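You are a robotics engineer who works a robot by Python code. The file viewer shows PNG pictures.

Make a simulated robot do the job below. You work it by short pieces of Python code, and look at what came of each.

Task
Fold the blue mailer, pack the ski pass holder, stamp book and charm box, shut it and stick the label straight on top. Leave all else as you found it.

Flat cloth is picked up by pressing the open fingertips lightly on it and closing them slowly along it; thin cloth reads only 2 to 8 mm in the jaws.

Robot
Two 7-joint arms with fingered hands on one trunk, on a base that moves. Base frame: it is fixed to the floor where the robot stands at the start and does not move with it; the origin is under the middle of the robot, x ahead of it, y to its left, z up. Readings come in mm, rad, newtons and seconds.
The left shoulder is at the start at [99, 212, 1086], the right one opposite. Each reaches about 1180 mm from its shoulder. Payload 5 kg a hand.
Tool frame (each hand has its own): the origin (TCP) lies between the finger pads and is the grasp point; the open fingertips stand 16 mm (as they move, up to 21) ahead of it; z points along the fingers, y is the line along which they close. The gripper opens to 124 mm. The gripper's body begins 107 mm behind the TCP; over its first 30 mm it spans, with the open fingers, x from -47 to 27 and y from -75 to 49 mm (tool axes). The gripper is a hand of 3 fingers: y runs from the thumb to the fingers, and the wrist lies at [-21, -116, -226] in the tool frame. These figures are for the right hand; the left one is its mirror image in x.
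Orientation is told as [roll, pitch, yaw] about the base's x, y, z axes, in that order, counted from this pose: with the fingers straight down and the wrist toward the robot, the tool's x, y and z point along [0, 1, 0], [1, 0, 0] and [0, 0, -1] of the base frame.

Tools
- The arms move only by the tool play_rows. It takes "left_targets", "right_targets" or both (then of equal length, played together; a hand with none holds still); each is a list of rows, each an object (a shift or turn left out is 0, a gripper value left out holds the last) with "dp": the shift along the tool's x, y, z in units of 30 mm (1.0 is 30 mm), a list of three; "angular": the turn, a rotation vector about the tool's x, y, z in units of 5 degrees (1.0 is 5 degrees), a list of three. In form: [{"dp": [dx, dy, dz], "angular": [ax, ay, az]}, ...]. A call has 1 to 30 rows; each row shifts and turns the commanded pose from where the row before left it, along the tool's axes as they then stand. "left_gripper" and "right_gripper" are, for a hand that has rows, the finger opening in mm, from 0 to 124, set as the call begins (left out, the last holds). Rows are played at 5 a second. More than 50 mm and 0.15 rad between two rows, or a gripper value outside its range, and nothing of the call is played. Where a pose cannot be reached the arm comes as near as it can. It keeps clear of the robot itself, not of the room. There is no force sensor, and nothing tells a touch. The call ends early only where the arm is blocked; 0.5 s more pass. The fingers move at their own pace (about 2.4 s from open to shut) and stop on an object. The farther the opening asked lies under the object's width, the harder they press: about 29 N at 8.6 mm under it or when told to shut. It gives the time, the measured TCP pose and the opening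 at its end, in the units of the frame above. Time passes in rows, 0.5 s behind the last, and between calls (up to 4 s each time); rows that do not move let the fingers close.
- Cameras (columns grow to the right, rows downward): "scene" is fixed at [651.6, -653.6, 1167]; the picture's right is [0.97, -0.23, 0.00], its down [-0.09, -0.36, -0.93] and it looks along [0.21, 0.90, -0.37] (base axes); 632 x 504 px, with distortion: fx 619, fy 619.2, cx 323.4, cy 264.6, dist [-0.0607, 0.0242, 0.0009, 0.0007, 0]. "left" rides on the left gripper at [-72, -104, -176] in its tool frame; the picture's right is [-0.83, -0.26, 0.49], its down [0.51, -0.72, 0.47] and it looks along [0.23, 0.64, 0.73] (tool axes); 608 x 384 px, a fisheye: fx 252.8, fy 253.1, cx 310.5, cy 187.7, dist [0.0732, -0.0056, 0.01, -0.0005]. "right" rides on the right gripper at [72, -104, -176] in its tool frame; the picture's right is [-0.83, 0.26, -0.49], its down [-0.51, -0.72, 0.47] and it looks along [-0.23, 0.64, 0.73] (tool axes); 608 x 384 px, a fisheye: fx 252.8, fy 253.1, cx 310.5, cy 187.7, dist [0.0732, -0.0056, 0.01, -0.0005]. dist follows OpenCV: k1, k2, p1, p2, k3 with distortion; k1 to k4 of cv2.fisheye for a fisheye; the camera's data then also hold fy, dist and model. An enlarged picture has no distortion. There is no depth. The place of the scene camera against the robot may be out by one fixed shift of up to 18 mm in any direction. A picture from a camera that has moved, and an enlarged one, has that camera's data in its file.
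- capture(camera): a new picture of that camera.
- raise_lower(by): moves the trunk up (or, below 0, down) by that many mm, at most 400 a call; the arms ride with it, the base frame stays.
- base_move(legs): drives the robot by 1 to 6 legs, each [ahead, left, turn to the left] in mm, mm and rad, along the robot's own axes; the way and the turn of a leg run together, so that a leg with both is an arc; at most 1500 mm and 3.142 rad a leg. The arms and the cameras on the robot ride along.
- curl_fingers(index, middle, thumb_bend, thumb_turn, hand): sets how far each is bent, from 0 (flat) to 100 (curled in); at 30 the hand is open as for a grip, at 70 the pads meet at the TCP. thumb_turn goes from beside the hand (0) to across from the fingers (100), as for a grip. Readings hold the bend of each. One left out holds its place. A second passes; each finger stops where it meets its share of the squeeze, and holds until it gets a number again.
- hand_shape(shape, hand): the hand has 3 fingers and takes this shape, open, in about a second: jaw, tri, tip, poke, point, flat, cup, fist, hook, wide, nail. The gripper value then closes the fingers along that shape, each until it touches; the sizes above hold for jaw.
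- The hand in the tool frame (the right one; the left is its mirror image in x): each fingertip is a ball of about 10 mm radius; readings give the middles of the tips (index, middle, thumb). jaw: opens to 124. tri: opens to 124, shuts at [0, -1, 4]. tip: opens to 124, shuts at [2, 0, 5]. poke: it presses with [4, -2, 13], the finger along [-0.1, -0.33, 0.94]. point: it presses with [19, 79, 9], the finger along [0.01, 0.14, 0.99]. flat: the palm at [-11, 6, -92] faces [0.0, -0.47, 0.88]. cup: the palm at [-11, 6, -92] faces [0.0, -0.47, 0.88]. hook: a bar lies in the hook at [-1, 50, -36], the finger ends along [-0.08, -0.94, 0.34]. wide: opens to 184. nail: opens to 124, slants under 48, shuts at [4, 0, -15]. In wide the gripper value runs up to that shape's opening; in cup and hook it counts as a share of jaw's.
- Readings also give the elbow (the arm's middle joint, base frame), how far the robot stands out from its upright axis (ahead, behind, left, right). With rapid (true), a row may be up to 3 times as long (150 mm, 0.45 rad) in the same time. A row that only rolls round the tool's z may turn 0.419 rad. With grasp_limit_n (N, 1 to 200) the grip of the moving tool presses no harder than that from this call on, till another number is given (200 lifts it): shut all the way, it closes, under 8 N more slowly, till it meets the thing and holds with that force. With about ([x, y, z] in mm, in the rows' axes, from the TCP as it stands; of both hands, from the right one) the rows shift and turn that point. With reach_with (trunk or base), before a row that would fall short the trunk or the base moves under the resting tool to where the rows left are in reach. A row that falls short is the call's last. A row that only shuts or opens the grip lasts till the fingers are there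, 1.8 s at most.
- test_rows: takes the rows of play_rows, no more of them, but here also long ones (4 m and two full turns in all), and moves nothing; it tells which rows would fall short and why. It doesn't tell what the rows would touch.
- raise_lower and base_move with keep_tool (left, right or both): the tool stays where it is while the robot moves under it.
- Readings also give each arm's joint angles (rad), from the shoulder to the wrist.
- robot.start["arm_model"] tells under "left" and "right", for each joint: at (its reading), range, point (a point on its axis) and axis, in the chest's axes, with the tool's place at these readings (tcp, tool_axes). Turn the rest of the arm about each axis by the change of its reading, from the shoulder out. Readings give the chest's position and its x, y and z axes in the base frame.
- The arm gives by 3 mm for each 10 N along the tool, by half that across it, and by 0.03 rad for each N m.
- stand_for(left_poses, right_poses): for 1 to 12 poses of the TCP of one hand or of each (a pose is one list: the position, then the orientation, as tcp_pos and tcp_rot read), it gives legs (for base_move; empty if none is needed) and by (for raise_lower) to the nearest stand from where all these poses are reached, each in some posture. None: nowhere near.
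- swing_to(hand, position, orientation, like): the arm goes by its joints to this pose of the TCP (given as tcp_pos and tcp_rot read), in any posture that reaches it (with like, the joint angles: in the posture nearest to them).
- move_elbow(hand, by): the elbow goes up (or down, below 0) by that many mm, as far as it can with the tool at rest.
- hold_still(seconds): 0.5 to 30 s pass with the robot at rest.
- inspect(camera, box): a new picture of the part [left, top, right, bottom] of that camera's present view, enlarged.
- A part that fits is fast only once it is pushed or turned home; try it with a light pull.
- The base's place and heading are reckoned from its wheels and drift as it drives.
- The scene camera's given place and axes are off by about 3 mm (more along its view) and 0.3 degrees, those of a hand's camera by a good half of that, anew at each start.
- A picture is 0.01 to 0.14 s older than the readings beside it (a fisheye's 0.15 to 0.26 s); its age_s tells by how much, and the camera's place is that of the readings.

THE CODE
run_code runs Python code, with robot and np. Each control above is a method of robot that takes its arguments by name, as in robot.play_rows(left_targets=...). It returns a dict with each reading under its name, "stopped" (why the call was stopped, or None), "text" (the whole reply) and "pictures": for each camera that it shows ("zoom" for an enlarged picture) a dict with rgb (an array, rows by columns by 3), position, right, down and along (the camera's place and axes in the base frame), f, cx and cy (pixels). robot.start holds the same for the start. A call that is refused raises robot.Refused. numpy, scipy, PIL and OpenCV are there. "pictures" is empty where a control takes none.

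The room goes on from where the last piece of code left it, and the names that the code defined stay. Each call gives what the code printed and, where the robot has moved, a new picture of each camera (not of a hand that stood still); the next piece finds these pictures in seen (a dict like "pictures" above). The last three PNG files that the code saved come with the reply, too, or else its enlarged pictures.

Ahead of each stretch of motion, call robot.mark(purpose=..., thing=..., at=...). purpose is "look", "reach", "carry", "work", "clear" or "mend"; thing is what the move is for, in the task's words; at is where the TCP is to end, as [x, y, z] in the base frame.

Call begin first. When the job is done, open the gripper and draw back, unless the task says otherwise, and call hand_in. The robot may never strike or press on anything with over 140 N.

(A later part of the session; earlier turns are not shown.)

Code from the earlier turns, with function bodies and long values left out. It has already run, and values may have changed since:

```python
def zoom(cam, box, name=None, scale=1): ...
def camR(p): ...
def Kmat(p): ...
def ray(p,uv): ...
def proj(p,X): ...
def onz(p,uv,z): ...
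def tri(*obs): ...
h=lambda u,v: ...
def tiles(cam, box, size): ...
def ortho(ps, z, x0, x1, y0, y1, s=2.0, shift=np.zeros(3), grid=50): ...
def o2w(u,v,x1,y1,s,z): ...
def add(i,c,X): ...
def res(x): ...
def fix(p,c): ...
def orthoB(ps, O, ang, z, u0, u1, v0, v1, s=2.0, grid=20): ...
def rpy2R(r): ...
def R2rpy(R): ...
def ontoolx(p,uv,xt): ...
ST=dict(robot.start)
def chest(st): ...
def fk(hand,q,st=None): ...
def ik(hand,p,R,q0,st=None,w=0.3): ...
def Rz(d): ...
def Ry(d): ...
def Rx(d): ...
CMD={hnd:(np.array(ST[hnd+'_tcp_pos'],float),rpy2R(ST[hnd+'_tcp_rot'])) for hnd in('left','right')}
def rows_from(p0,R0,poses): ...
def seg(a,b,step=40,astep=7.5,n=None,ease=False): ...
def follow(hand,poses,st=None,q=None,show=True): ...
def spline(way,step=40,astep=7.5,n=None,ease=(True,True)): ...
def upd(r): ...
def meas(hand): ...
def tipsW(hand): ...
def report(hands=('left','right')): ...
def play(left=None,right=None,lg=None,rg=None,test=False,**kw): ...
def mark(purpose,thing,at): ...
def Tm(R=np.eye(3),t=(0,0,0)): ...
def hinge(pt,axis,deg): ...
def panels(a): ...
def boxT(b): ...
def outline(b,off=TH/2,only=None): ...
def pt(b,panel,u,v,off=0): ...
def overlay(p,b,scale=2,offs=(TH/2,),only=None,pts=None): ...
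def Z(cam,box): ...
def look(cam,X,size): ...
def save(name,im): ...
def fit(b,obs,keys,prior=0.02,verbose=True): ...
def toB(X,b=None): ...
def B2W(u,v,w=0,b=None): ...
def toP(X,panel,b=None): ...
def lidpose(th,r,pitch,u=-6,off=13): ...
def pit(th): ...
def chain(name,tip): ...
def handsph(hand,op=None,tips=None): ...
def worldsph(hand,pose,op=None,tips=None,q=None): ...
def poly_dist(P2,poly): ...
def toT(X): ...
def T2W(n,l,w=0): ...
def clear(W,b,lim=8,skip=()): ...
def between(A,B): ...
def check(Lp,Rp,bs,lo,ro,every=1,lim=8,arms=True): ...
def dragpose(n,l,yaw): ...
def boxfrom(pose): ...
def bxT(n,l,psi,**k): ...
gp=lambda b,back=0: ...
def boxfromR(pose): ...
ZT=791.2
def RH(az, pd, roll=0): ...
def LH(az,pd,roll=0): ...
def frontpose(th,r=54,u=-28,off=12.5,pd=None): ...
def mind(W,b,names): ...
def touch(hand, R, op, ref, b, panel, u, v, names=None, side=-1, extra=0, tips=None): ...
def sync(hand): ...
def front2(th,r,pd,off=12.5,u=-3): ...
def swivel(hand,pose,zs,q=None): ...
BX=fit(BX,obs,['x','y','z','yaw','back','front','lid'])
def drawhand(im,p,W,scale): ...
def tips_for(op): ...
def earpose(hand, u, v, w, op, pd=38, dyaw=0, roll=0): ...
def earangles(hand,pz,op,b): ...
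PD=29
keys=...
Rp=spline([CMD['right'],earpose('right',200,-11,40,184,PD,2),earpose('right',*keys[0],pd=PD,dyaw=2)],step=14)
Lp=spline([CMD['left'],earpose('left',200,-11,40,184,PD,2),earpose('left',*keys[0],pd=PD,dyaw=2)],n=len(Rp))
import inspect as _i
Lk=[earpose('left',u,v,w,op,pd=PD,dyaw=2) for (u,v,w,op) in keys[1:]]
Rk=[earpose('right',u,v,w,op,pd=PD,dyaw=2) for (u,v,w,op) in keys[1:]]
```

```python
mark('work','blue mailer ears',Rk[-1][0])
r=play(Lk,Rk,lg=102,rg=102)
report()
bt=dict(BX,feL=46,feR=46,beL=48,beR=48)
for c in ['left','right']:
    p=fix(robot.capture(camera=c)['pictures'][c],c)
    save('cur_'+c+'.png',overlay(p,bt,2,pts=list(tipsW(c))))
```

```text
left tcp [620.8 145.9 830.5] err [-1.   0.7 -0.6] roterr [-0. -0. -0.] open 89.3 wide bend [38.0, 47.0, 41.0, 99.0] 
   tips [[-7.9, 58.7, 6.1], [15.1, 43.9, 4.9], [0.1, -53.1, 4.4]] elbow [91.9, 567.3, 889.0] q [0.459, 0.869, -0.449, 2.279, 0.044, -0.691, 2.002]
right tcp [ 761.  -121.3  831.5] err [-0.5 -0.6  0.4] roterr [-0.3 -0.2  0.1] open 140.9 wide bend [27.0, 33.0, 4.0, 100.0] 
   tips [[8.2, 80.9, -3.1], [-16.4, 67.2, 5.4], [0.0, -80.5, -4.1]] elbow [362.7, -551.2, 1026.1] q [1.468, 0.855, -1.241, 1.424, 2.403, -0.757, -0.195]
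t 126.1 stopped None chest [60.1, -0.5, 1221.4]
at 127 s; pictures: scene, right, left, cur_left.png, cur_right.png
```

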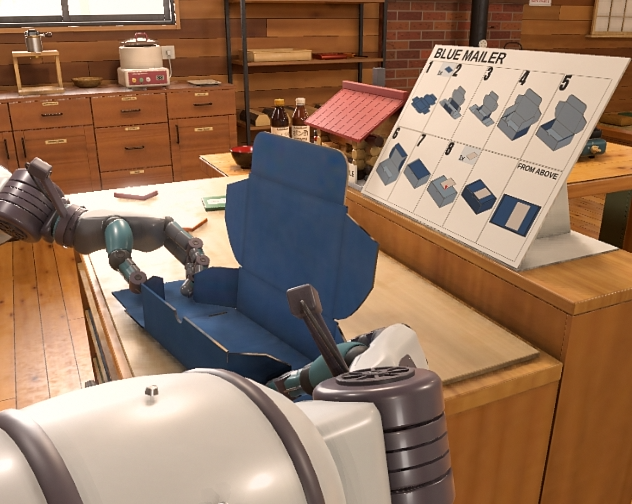

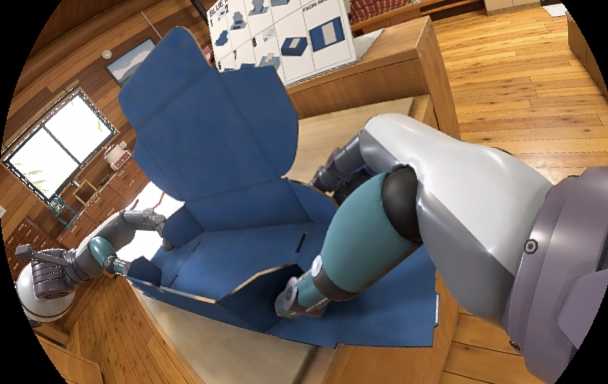

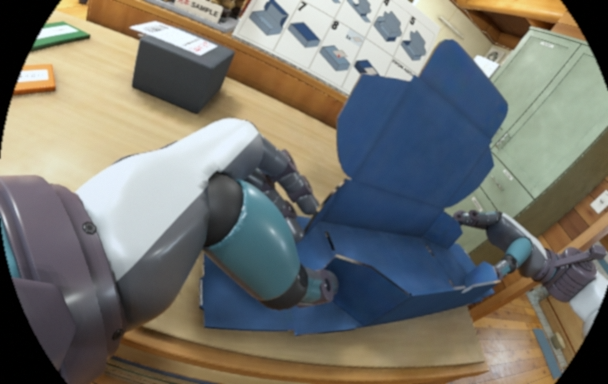

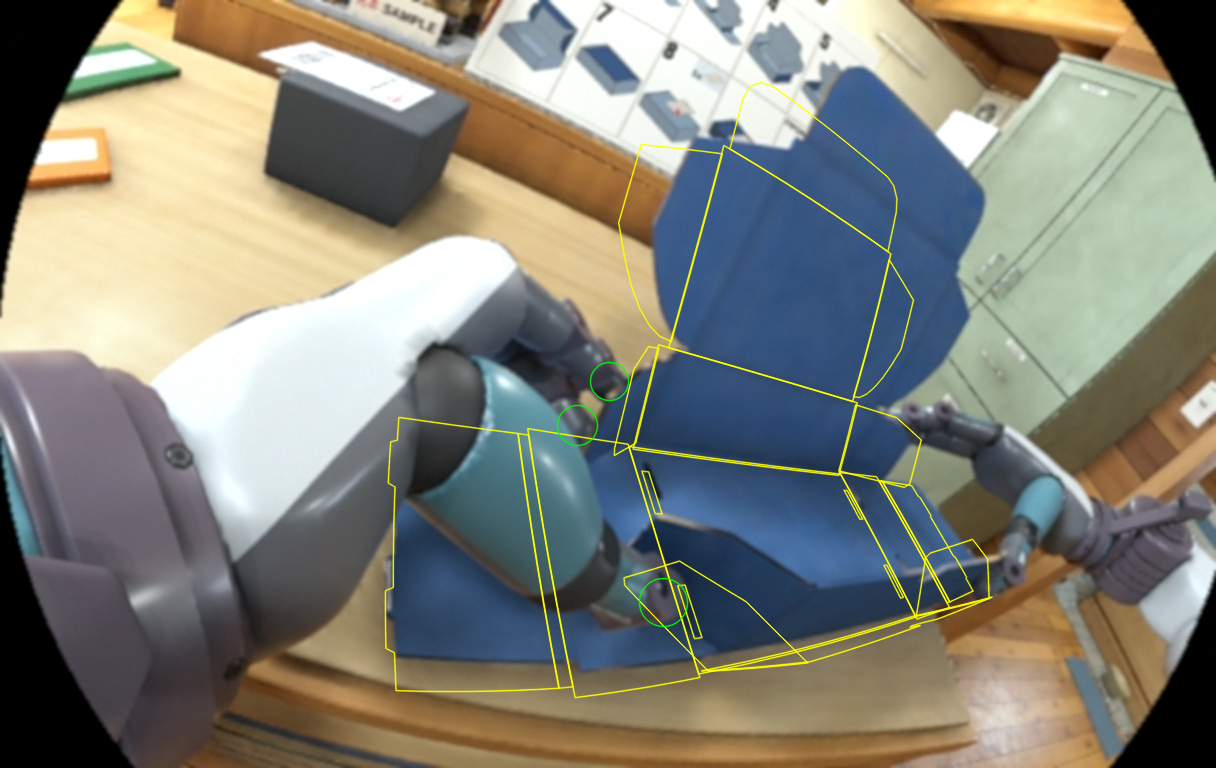

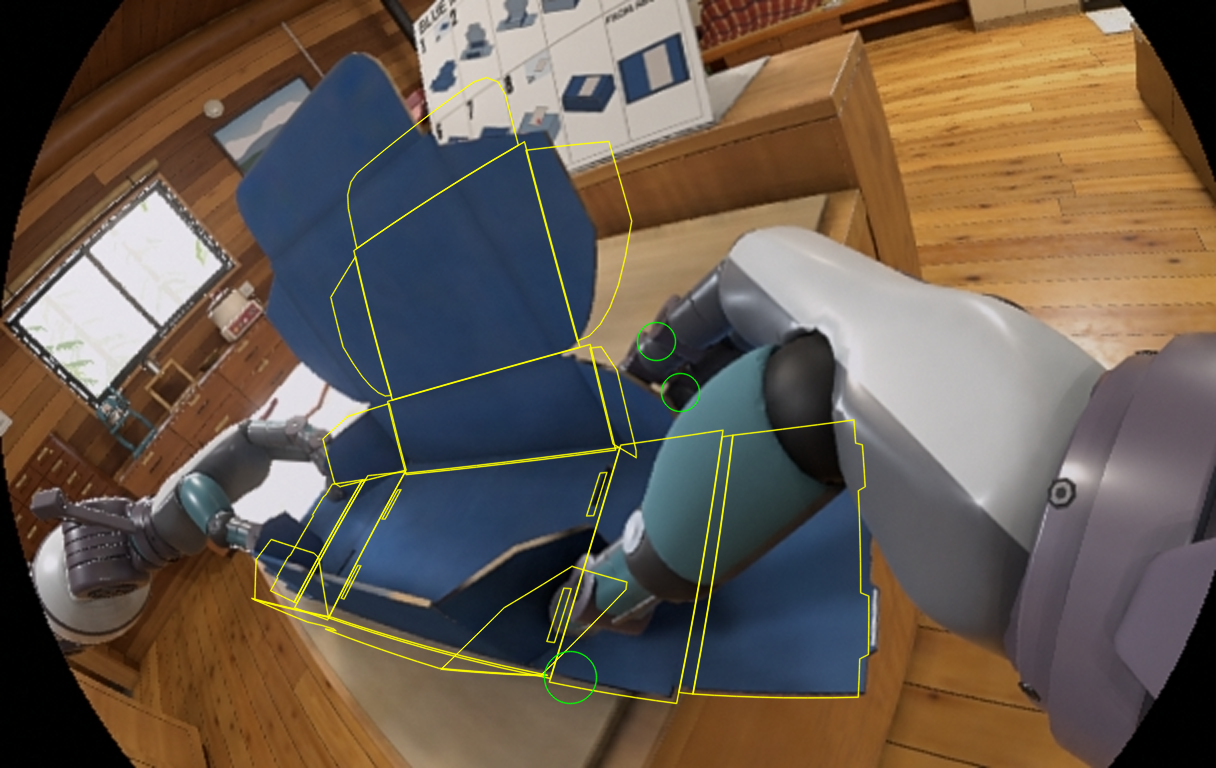

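```python
upd(robot.hold_still(seconds=0.5)); report()
print('L',np.round(toB(tipsW('left')),1).tolist()); print('R',np.round(toB(tipsW('right')),1).tolist())
pS=Z('scene',[100,230,400,470]); pL=Z('left',[260,150,540,360]); pR=Z('right',[90,150,370,360])
for n,p in(('s',pS),('l',pL),('r',pR)): save('z_'+n+'.png',overlay(p,None,2)); print(p['rgb'].shape)
```

```text
left tcp [621.  146.2 830.4] err [-0.8  1.  -0.7] roterr [-0.  -0.  -0.1] open 42.3 wide bend [53.0, 66.0, 55.0, 100.0] 
   tips [[-8.5, 35.6, 4.8], [15.1, 17.0, 5.1], [0.8, -37.9, 3.1]] elbow [92.1, 568.1, 888.9] q [0.459, 0.871, -0.447, 2.279, 0.045, -0.691, 2.002]
right tcp [ 761.2 -121.5  831.6] err [-0.3 -0.8  0.5] roterr [-0.3 -0.2  0.1] open 95.0 wide bend [39.0, 48.0, 36.0, 99.0] 
   tips [[7.8, 57.1, 6.2], [-16.2, 43.1, 5.8], [-1.1, -59.1, 5.1]] elbow [362.7, -551.2, 1026.1] q [1.47, 0.855, -1.241, 1.422, 2.403, -0.757, -0.195]
t 127.9 stopped None chest [60.1, -0.5, 1221.4]
L [[144.3, -46.1, 45.7], [154.9, -27.1, 24.9], [147.9, 27.6, 38.4]]
R [[-143.4, -67.1, 45.6], [-155.1, -52.8, 24.9], [-144.8, 49.2, 38.3]]
(504, 632, 3)
(608, 608, 3)
(608, 608, 3)
at 128 s; pictures: scene, right, z_s.png, z_l.png, z_r.png
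```

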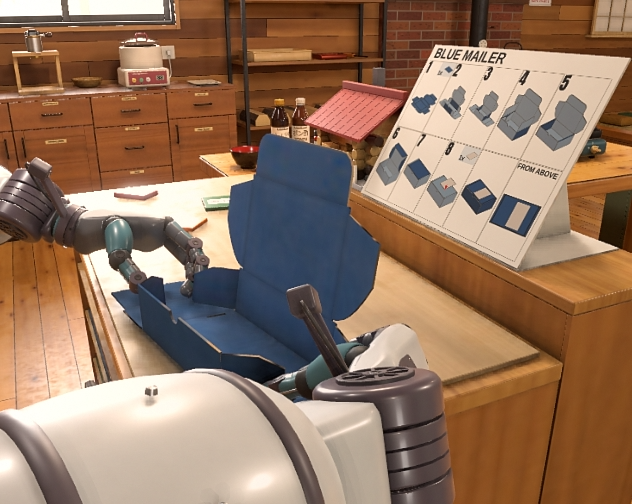

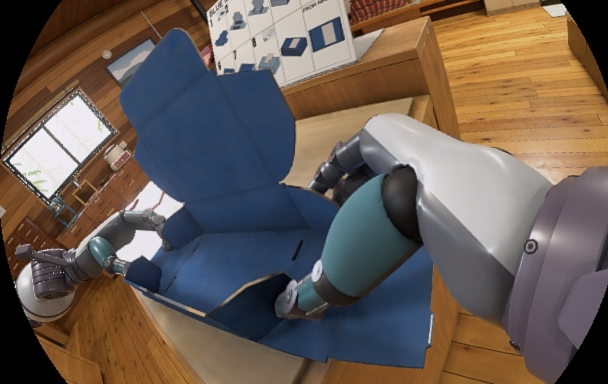

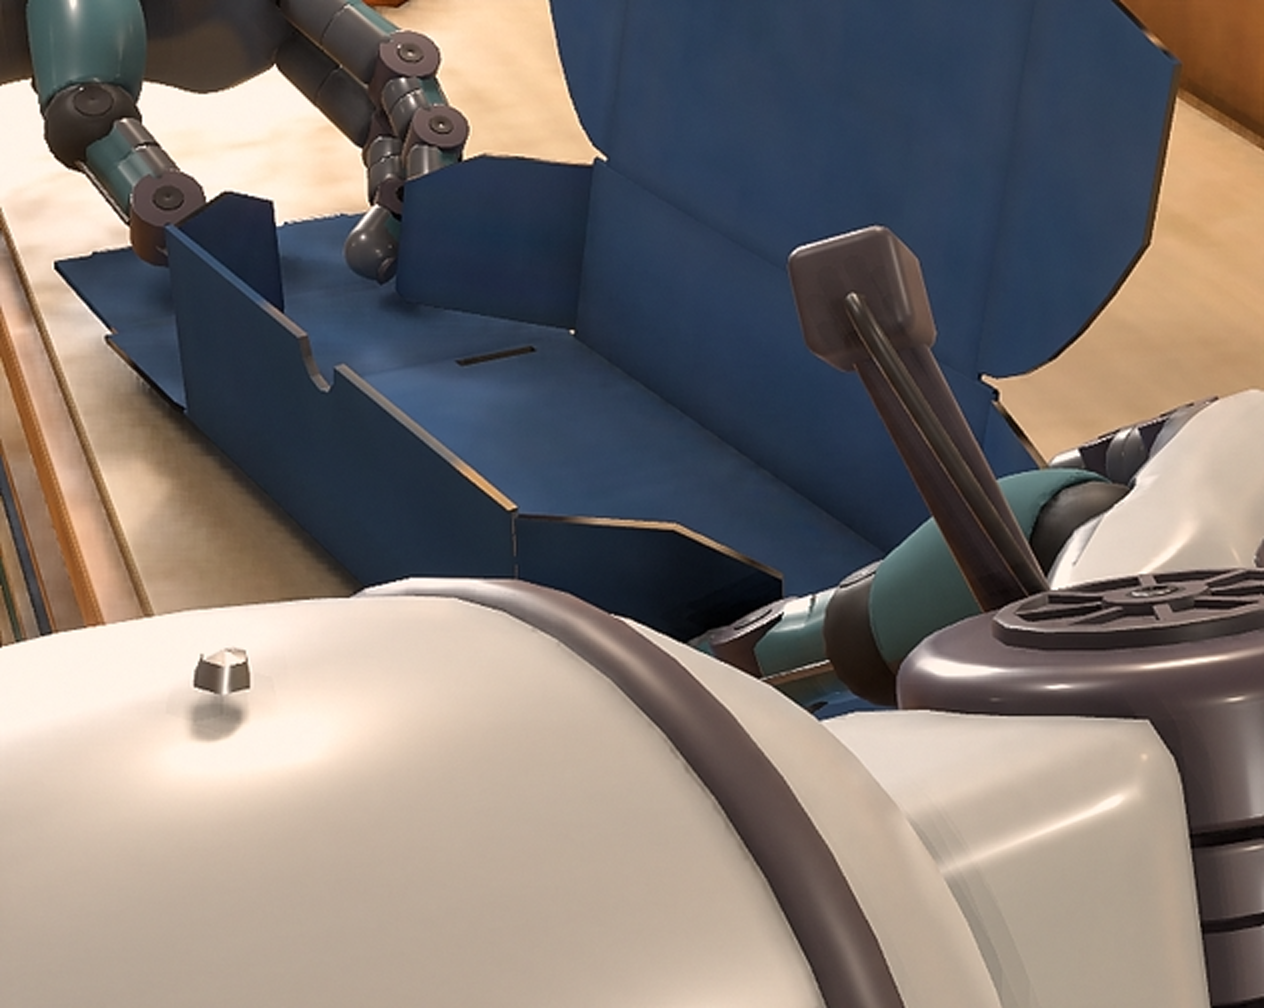

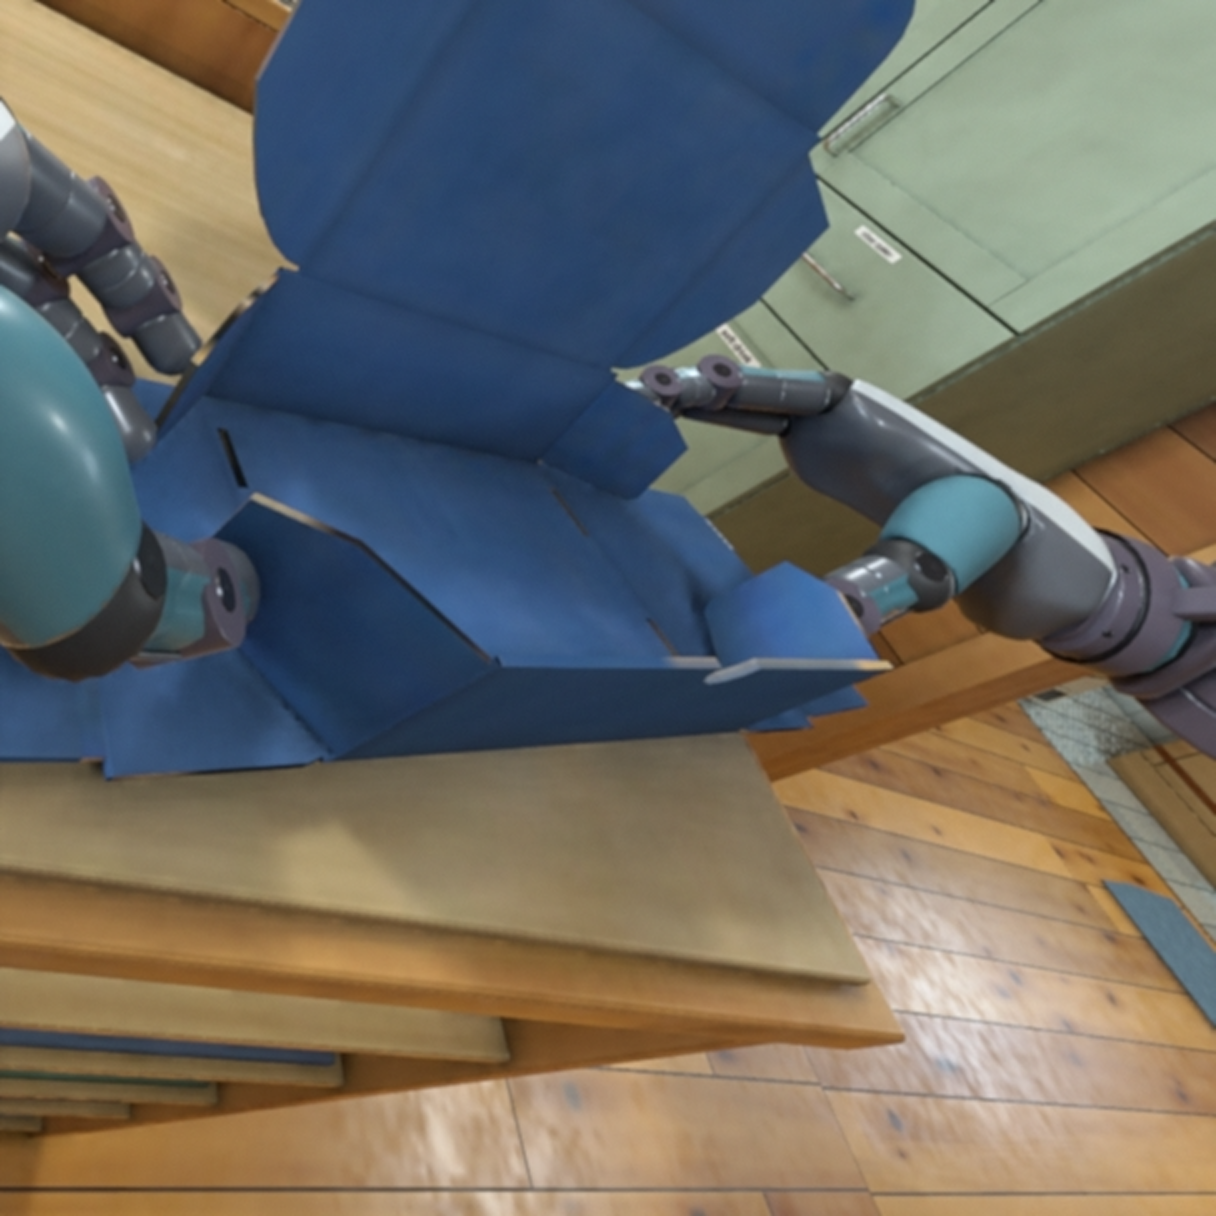

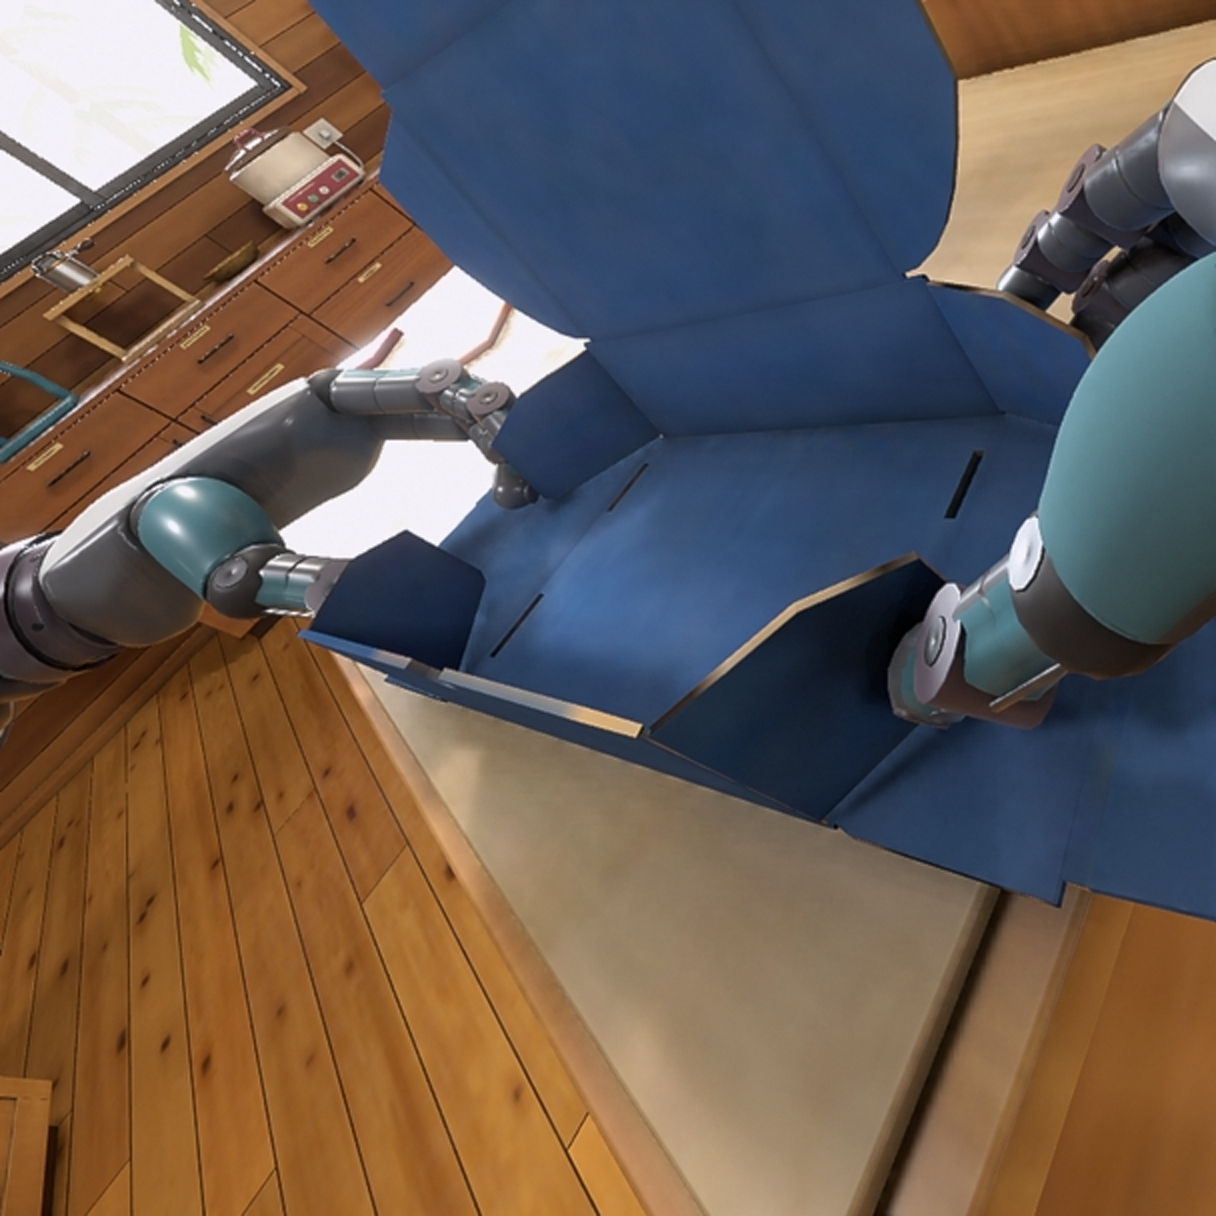

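```python
obs=[(pS,'front',105,129,-1,(168,228)),(pS,'front',-105,129,-1,(512,512)),(pS,'front',11,129,-1,(300,338)),(pS,'front',-11,129,-1,(336,371)),
(pS,'beL',105,-127,1,(594,166)),(pS,'beL',142,-124.8,1,(478,157)),(pS,'beL',167.3,-111.7,1,(406,182)),(pS,'beL',167.3,-73.7,1,(397,290)),
(pS,'feL',142,124.8,0,(228,193)),(pS,'feL',167.3,111.7,1,(273,202)),(pS,'feL',167.3,73.7,1,(283,305)),
(pS,'feR',-142,124.8,0,(680,526)),(pS,'feR',-167.3,111.7,0,(781,576)),
(pS,'base',101.6,-21,1,(458,363)),(pS,'base',101.6,-49,1,(534,349)),(pS,'iL',239,61,1,(55,264)),
(pR,'base',-101.6,-49,1,(979,452)),(pR,'base',-101.6,-21,1,(951,518)),(pR,'base',101.6,-49,1,(646,464)),(pR,'base',101.6,-21,1,(610,511)),(pR,'base',101.6,21,1,(541,595)),(pR,'base',101.6,49,1,(493,655)),
(pR,'feR',-142,124.8,0,(797,607)),(pR,'feR',-167.3,111.7,0,(914,556)),(pR,'oR',-171.5,67.7,1,(1060,905)),(pR,'beR',-105,-127,0,(930,282)),(pR,'beR',-142,-124.8,0,(1012,296)),
(pR,'feL',167.3,111.7,1,(483,572)),(pR,'feL',142,124.8,1,(406,531)),(pR,'lid',-97.5,-258,1,(0,0))][:-1]
obs+=[(pL,'feL',167.3,111.7,0,(255,496)),(pL,'feL',142,124.8,0,(358,541)),(pL,'oL',171.5,67.7,1,(105,778)),(pL,'beR',-167.3,-111.7,1,(686,448)),(pL,'feR',-167.3,111.7,1,(786,562)),(pL,'base',101.6,-49,1,(222,429)),(pL,'base',101.6,-21,1,(243,486))]
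b1=fit(dict(BX,front=88,back=75,feL=50,feR=50,beL=50,beR=50),obs,['x','y','yaw','front','back','feL','feR','beL','beR'])
for n,p in(('s',pS),('l',pL),('r',pR)): save('z_'+n+'.png',overlay(p,b1,2))
for hd in('left','right'):
    print(hd,np.round(toB(tipsW(hd),b1),1).tolist(),clear(worldsph(hd,meas(hd),tips=ST[hd+'_fingertips']),b1,6))
```

```text
{'x': 683.2, 'y': 5.3, 'yaw': 114.5, 'front': 87.7, 'back': 80.8, 'feL': 51.2, 'feR': 64.0, 'beL': 50.2, 'beR': 20.3} res [11.2 10.5 11.3 10.2  1.6  1.6  1.5  1.   9.9  9.  10.6  5.6  1.1  2.8  1.5 10.7  1.   2.6  2.2  4.1  8.7 11.2  5.   1.1  5.   1.6  3.4 24.9 17.9  7.   8.9
  4.9  1.5 17.4  3.   3.3]
left [[148.9, -37.9, 45.7], [158.4, -18.4, 24.9], [148.3, 35.8, 38.4]] {'feL:thumb': 1, 'beL:index': 0, 'beL:middle': 2}
right [[-137.2, -75.3, 45.6], [-149.6, -61.6, 24.9], [-145.2, 40.8, 38.3]] {'beR:index': 1, 'beR:middle': -4}
at 128 s; pictures: z_s.png, z_l.png, z_r.png
```

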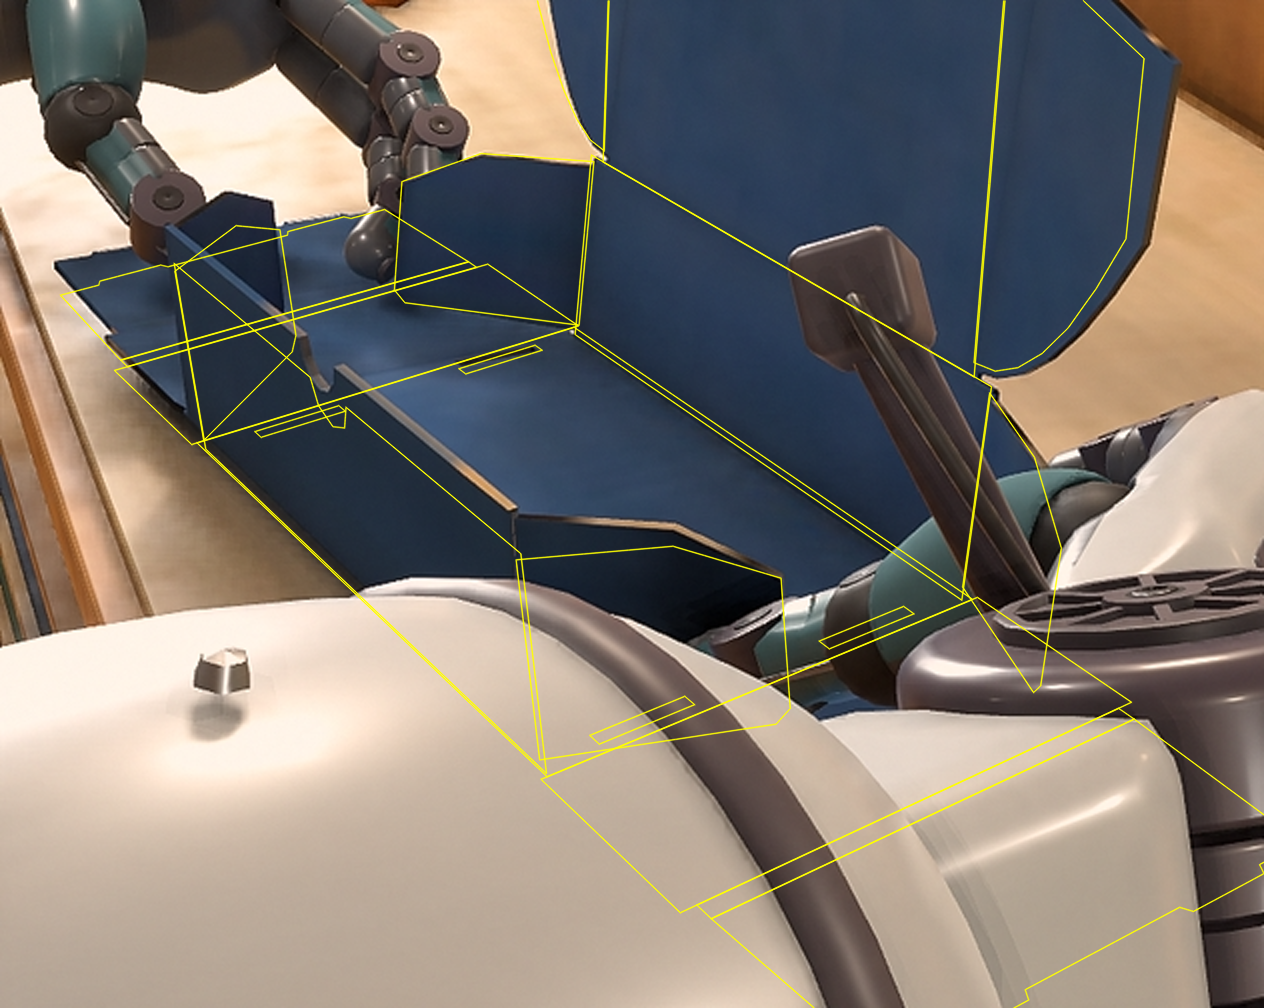

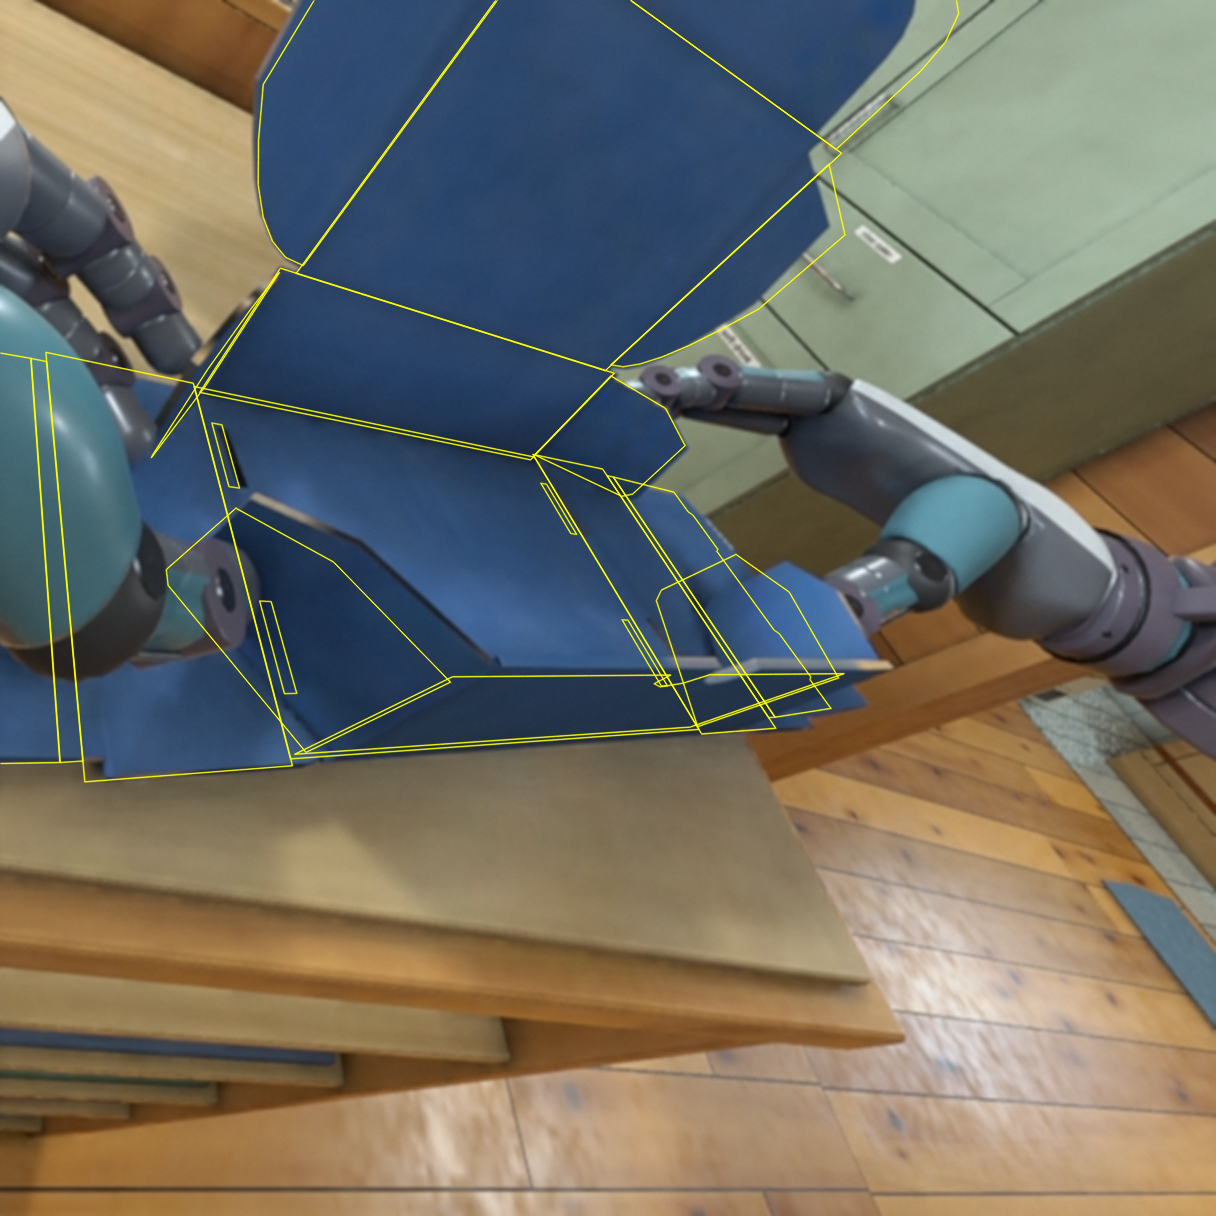

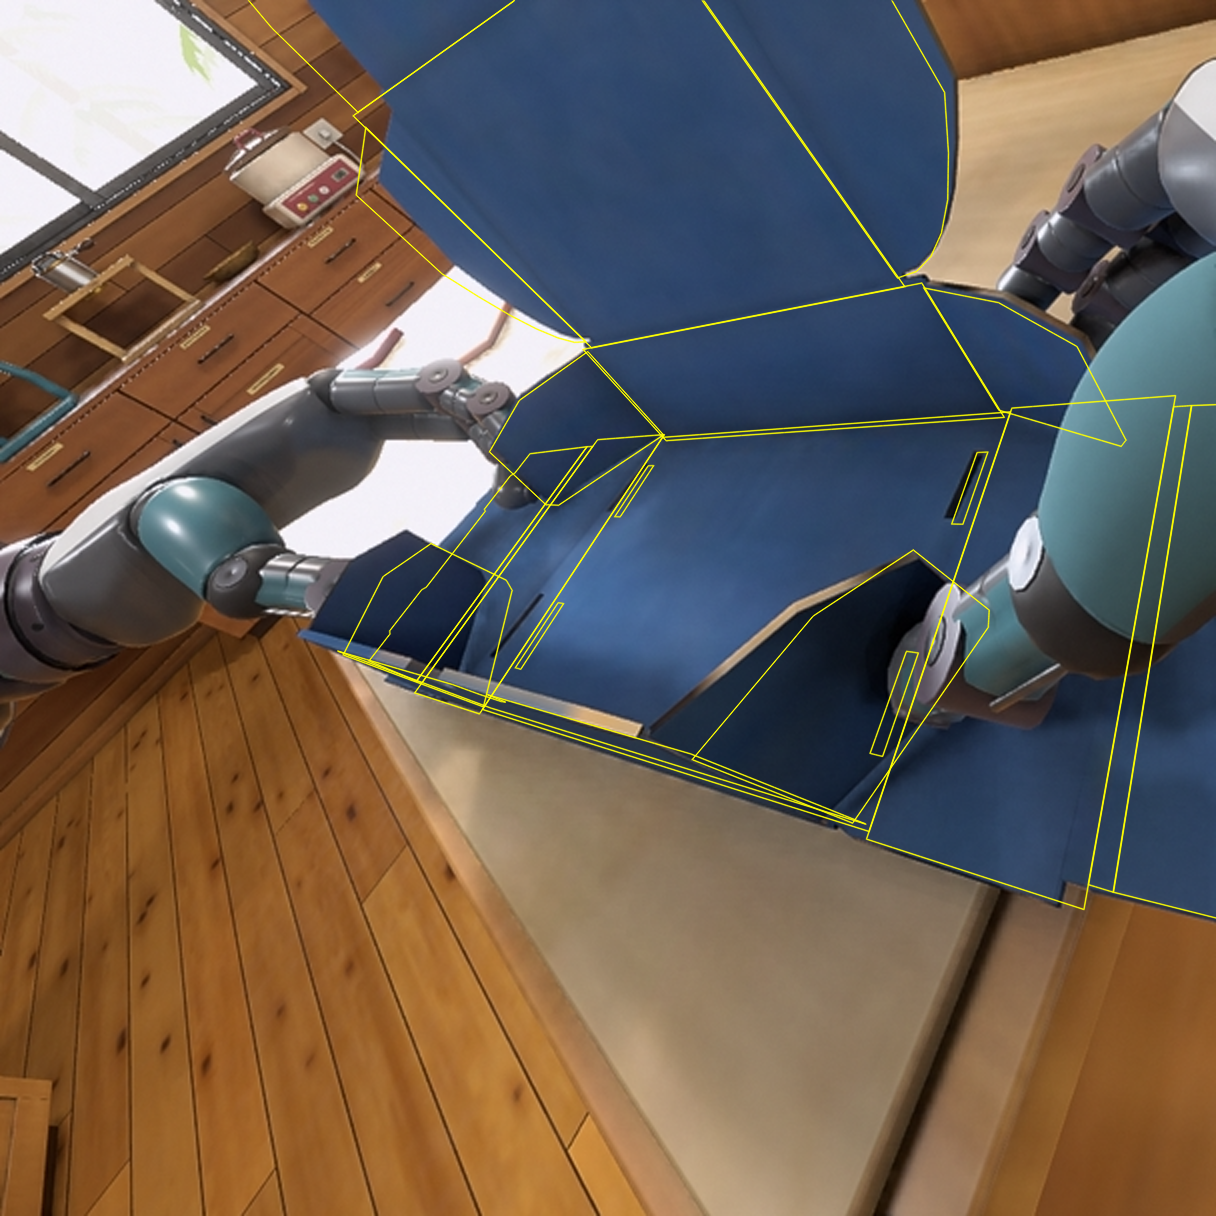

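```python
obs2=obs+[(pS,'wR',-151,-233.5,1,(1170,65)),(pL,'lid',-97.5,-258,1,(819,136)),(pR,'lid',97.5,-258,1,(385,92))]
b1=fit(dict(BX,front=88,back=75,feL=50,feR=50,beL=50,beR=50,rx=4),obs2,['x','y','z','rx','ry','yaw','front','back','lid','feL','feR','beL','beR'])
for n,p in(('s',pS),('r',pR)): save('z_'+n+'.png',overlay(p,b1,2))
for hd in('left','right'):
    print(hd,np.round(toB(tipsW(hd),b1),1).tolist(),clear(worldsph(hd,meas(hd),tips=ST[hd+'_fingertips']),b1,6))
for k in('feL','feR','beL','beR'):
    s=1 if k[2]=='L' else -1; sv=1 if k[0]=='f' else -1
    print(k,toB(pt(b1,k,s*163.5,sv*69.7,0),b1))
print([round(pt(b1,'base',u,v,-1)[2],1) for u in(108,-108) for v in(66,-66)])
```

```text
{'x': 682.3, 'y': 3.3, 'z': 797.3, 'rx': 5.3, 'ry': 0.2, 'yaw': 114.3, 'front': 84.7, 'back': 85.6, 'lid': -1.9, 'feL': 49.1, 'feR': 51.6, 'beL': 47.7, 'beR': 17.9} res [ 0.5  0.4  0.4  0.9  0.6  1.4  1.1  0.9  0.6  0.6  1.6  0.9  1.1  0.5  1.1  1.   0.9  1.3  1.7  1.7  2.3  2.7  1.9  2.2  0.3  1.9  2.  34.2 17.4  1.3  0.2
  2.3  1.7  1.5  1.5  0.5  2.7  2.   3.2]
left [[150.3, -35.2, 43.5], [159.8, -17.7, 21.0], [149.5, 37.5, 29.3]] {'feL:thumb': 1, 'beL:index': -1, 'beL:middle': 1}
right [[-135.7, -73.4, 46.1], [-148.1, -61.7, 24.1], [-144.0, 41.4, 28.0]] {'feR:thumb': 1, 'beR:index': 1, 'beR:middle': -4}
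feL [[143.3  22.3   7.8]]
feR [[-141.4   20.7    7.9]]
beL [[144.4 -23.2   7. ]]
beR [[-160.7  -48.3    5.1]]
[np.float64(800.8), np.float64(788.5), np.float64(801.4), np.float64(789.1)]
at 128 s; pictures: z_s.png, z_r.png
```

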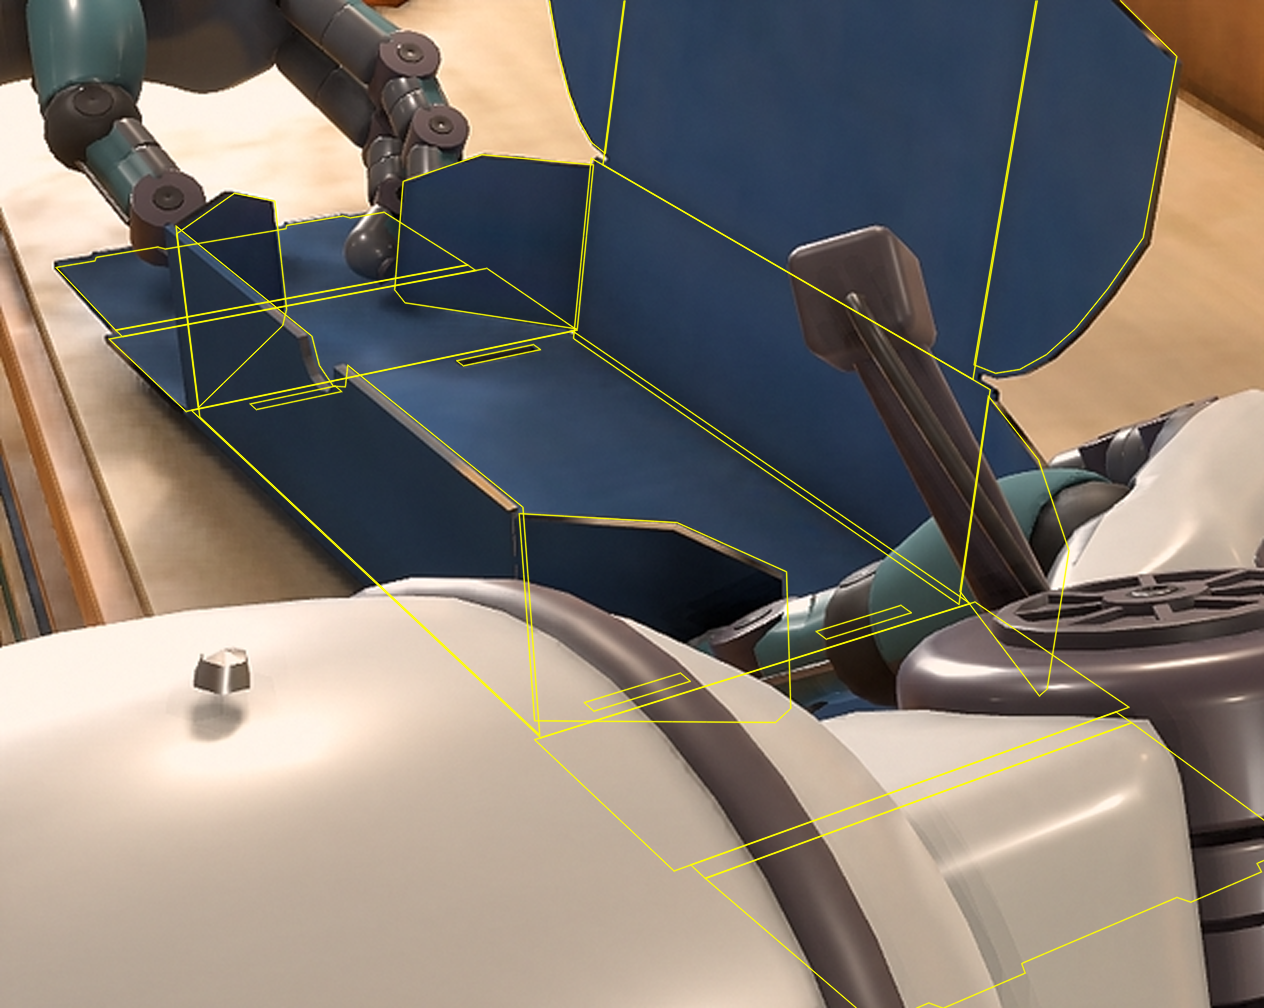

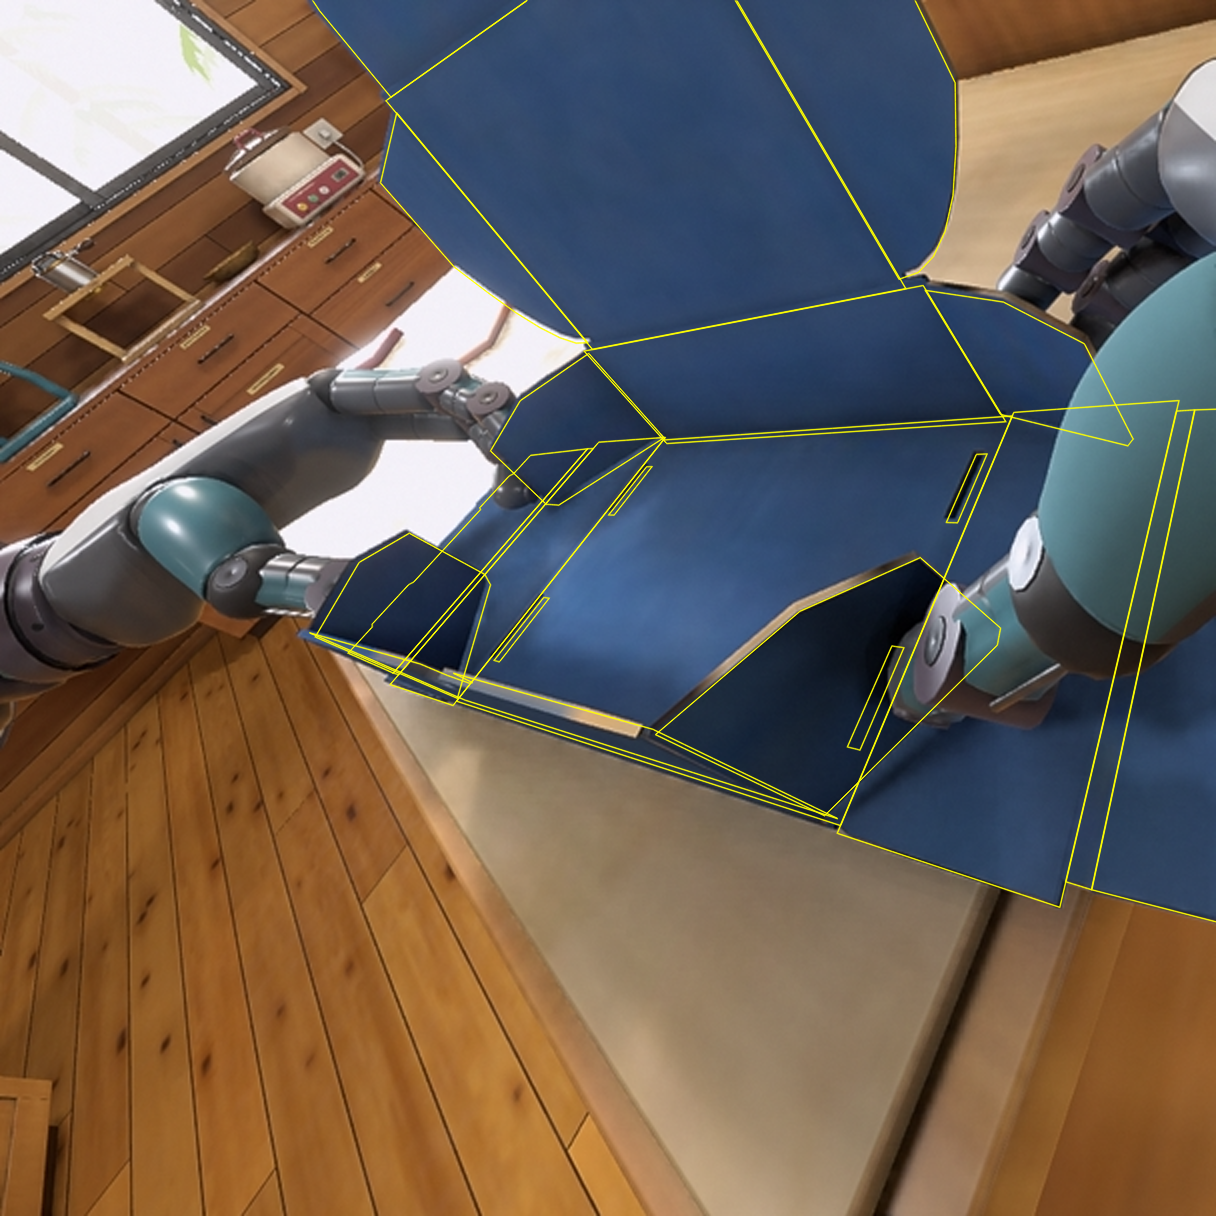

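```python
bf=dict(b1,z=ZT,rx=0,ry=0)
def ear_need(W,b,k):
    a=150
    while a>0:
        d=mind(W,dict(b,**{k:a}),[k])
        if d[0]<0: break
        a-=1
    return a+1,d[1].split(':')[1],np.round(d[2][:2]).tolist()
tR=[[8.3,32,4.8],[-16,32,5],[0,-49,4]]
tL=ST['left_fingertips']
def Bv(du,dv,dw,b): return Rz(b['yaw'])@np.array([du,dv,dw],float)
for fin in(120,110,100,92):
    pl=(CMD['left'][0]+Bv(-(150-fin),-2,3,bf),CMD['left'][1]); pr=(CMD['right'][0]+Bv(141-fin,8,3,bf),CMD['right'][1])
    WL=worldsph('left',pl,tips=tL); WR=worldsph('right',pr,tips=tR)
    print(fin,np.round(toB(WL[[9,19,29],:3],bf)).tolist(),np.round(toB(WR[[9,19,29],:3],bf)).tolist())
    for bk,fr in((85,85),(55,75)):
        bb=dict(bf,back=bk,front=fr)
        print('  ',bk,[ear_need(WL,bb,k) for k in('feL','beL')],[ear_need(WR,bb,k) for k in('feR','beR')],clear(WL,bb,5,skip=('feL','beL')),clear(WR,bb,5,skip=('feR','beR')))
```

```text
120 [[120.0, -42.0, 50.0], [129.0, -22.0, 29.0], [118.0, 32.0, 42.0]] [[-116.0, -45.0, 49.0], [-127.0, -45.0, 28.0], [-122.0, 36.0, 42.0]]
   85 [(89, 'thumb', [143.0, 105.0]), (85, 'index', [135.0, -113.0])] [(82, 'thumb', [-141.0, 106.0]), (93, 'index', [-130.0, -113.0])] {} {}
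   55 [(89, 'thumb', [149.0, 98.0]), (87, 'index', [154.0, -93.0])] [(83, 'thumb', [-147.0, 99.0]), (92, 'index', [-150.0, -94.0])] {} {}
110 [[110.0, -42.0, 50.0], [119.0, -22.0, 29.0], [108.0, 32.0, 42.0]] [[-106.0, -45.0, 49.0], [-117.0, -45.0, 28.0], [-112.0, 36.0, 42.0]]
   85 [(105, 'thumb', [141.0, 105.0]), (106, 'index', [131.0, -113.0])] [(99, 'thumb', [-137.0, 106.0]), (117, 'index', [-127.0, -113.0])] {} {}
   55 [(103, 'thumb', [147.0, 98.0]), (99, 'index', [152.0, -93.0])] [(98, 'thumb', [-144.0, 99.0]), (105, 'index', [-149.0, -94.0])] {} {}
100 [[100.0, -42.0, 50.0], [109.0, -22.0, 29.0], [98.0, 32.0, 42.0]] [[-96.0, -45.0, 49.0], [-107.0, -45.0, 28.0], [-102.0, 36.0, 42.0]]
   85 [(120, 'thumb', [141.0, 105.0]), (126, 'index', [131.0, -113.0])] [(116, 'thumb', [-137.0, 106.0]), (137, 'index', [-129.0, -113.0])] {} {'back:index': 2, 'back:middle': 4, 'wR:index': 3}
   55 [(116, 'thumb', [148.0, 98.0]), (111, 'index', [152.0, -93.0])] [(112, 'thumb', [-143.0, 99.0]), (117, 'index', [-150.0, -94.0])] {} {}
92 [[92.0, -42.0, 50.0], [101.0, -22.0, 29.0], [90.0, 32.0, 42.0]] [[-88.0, -45.0, 49.0], [-99.0, -45.0, 28.0], [-94.0, 36.0, 42.0]]
   85 [(130, 'thumb', [144.0, 105.0]), (138, 'index', [134.0, -113.0])] [(128, 'thumb', [-138.0, 106.0]), (151, 'middle', [-103.0, -100.0])] {} {'back:index': 0, 'back:middle': -3, 'lid:index': 3, 'wR:index': -1}
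   55 [(125, 'thumb', [150.0, 98.0]), (120, 'index', [154.0, -93.0])] [(123, 'thumb', [-145.0, 99.0]), (126, 'index', [-152.0, -94.0])] {} {}
at 128 s; pictures: none, as the robot has not moved
```

```python
mark('work','blue mailer ears',CMD['right'][0])
upd(robot.curl_fingers(index=55,middle=53,thumb_bend=48,hand='right')); report(('right',))
print('R',np.round(toB(tipsW('right'),bf),1).tolist()); print('L',np.round(toB(tipsW('left'),bf),1).tolist(),ST['left_bend'])
```

```text
right tcp [ 761.1 -121.2  831.6] err [-0.4 -0.5  0.5] roterr [-0.2 -0.1  0.1] open 65.8 fingers bend [54.0, 56.0, 50.0, 99.0] 
   tips [[7.9, 34.0, 5.0], [-14.7, 31.1, 3.9], [3.2, -46.5, 4.2]] elbow [362.7, -551.2, 1026.1] q [1.47, 0.855, -1.241, 1.424, 2.403, -0.757, -0.195]
t 129.3 stopped None chest [60.1, -0.5, 1221.4]
R [[-136.8, -54.4, 46.3], [-148.9, -51.8, 27.1], [-141.9, 26.0, 42.5]]
L [[150.2, -39.1, 45.7], [161.3, -36.2, 24.7], [149.2, 33.4, 39.1]] [53.0, 54.0, 55.0, 100.0]
at 130 s; pictures: scene, right, left
```

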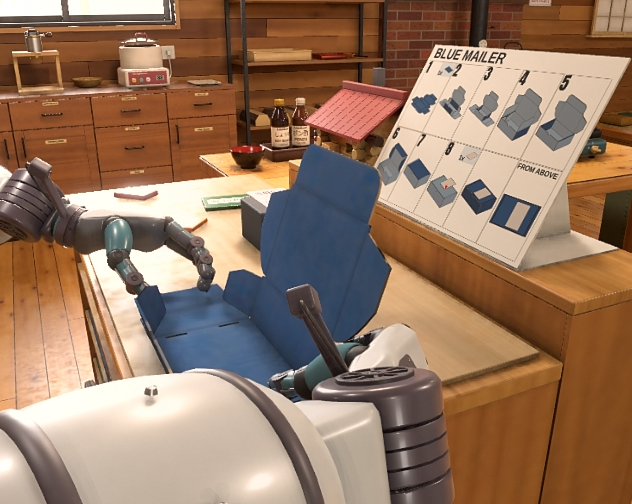

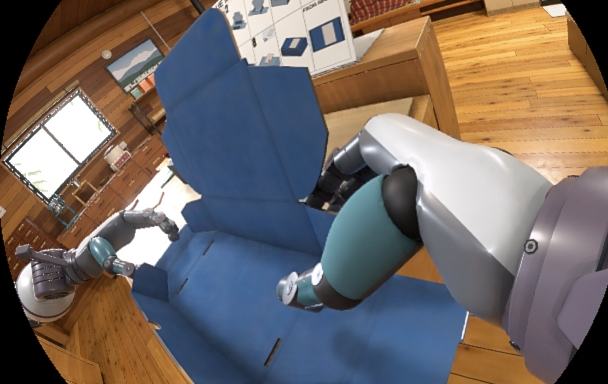

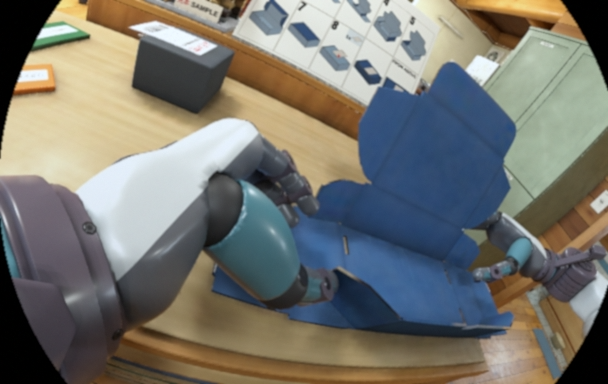

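```python
pS=Z('scene',[100,200,420,456]); pL=Z('left',[250,130,540,360]); pR=Z('right',[100,150,400,384])
for n,p in(('s',pS),('l',pL),('r',pR)): save('z_'+n+'.png',overlay(p,None,2))
```

```text
at 130 s; pictures: z_s.png, z_l.png, z_r.png
```

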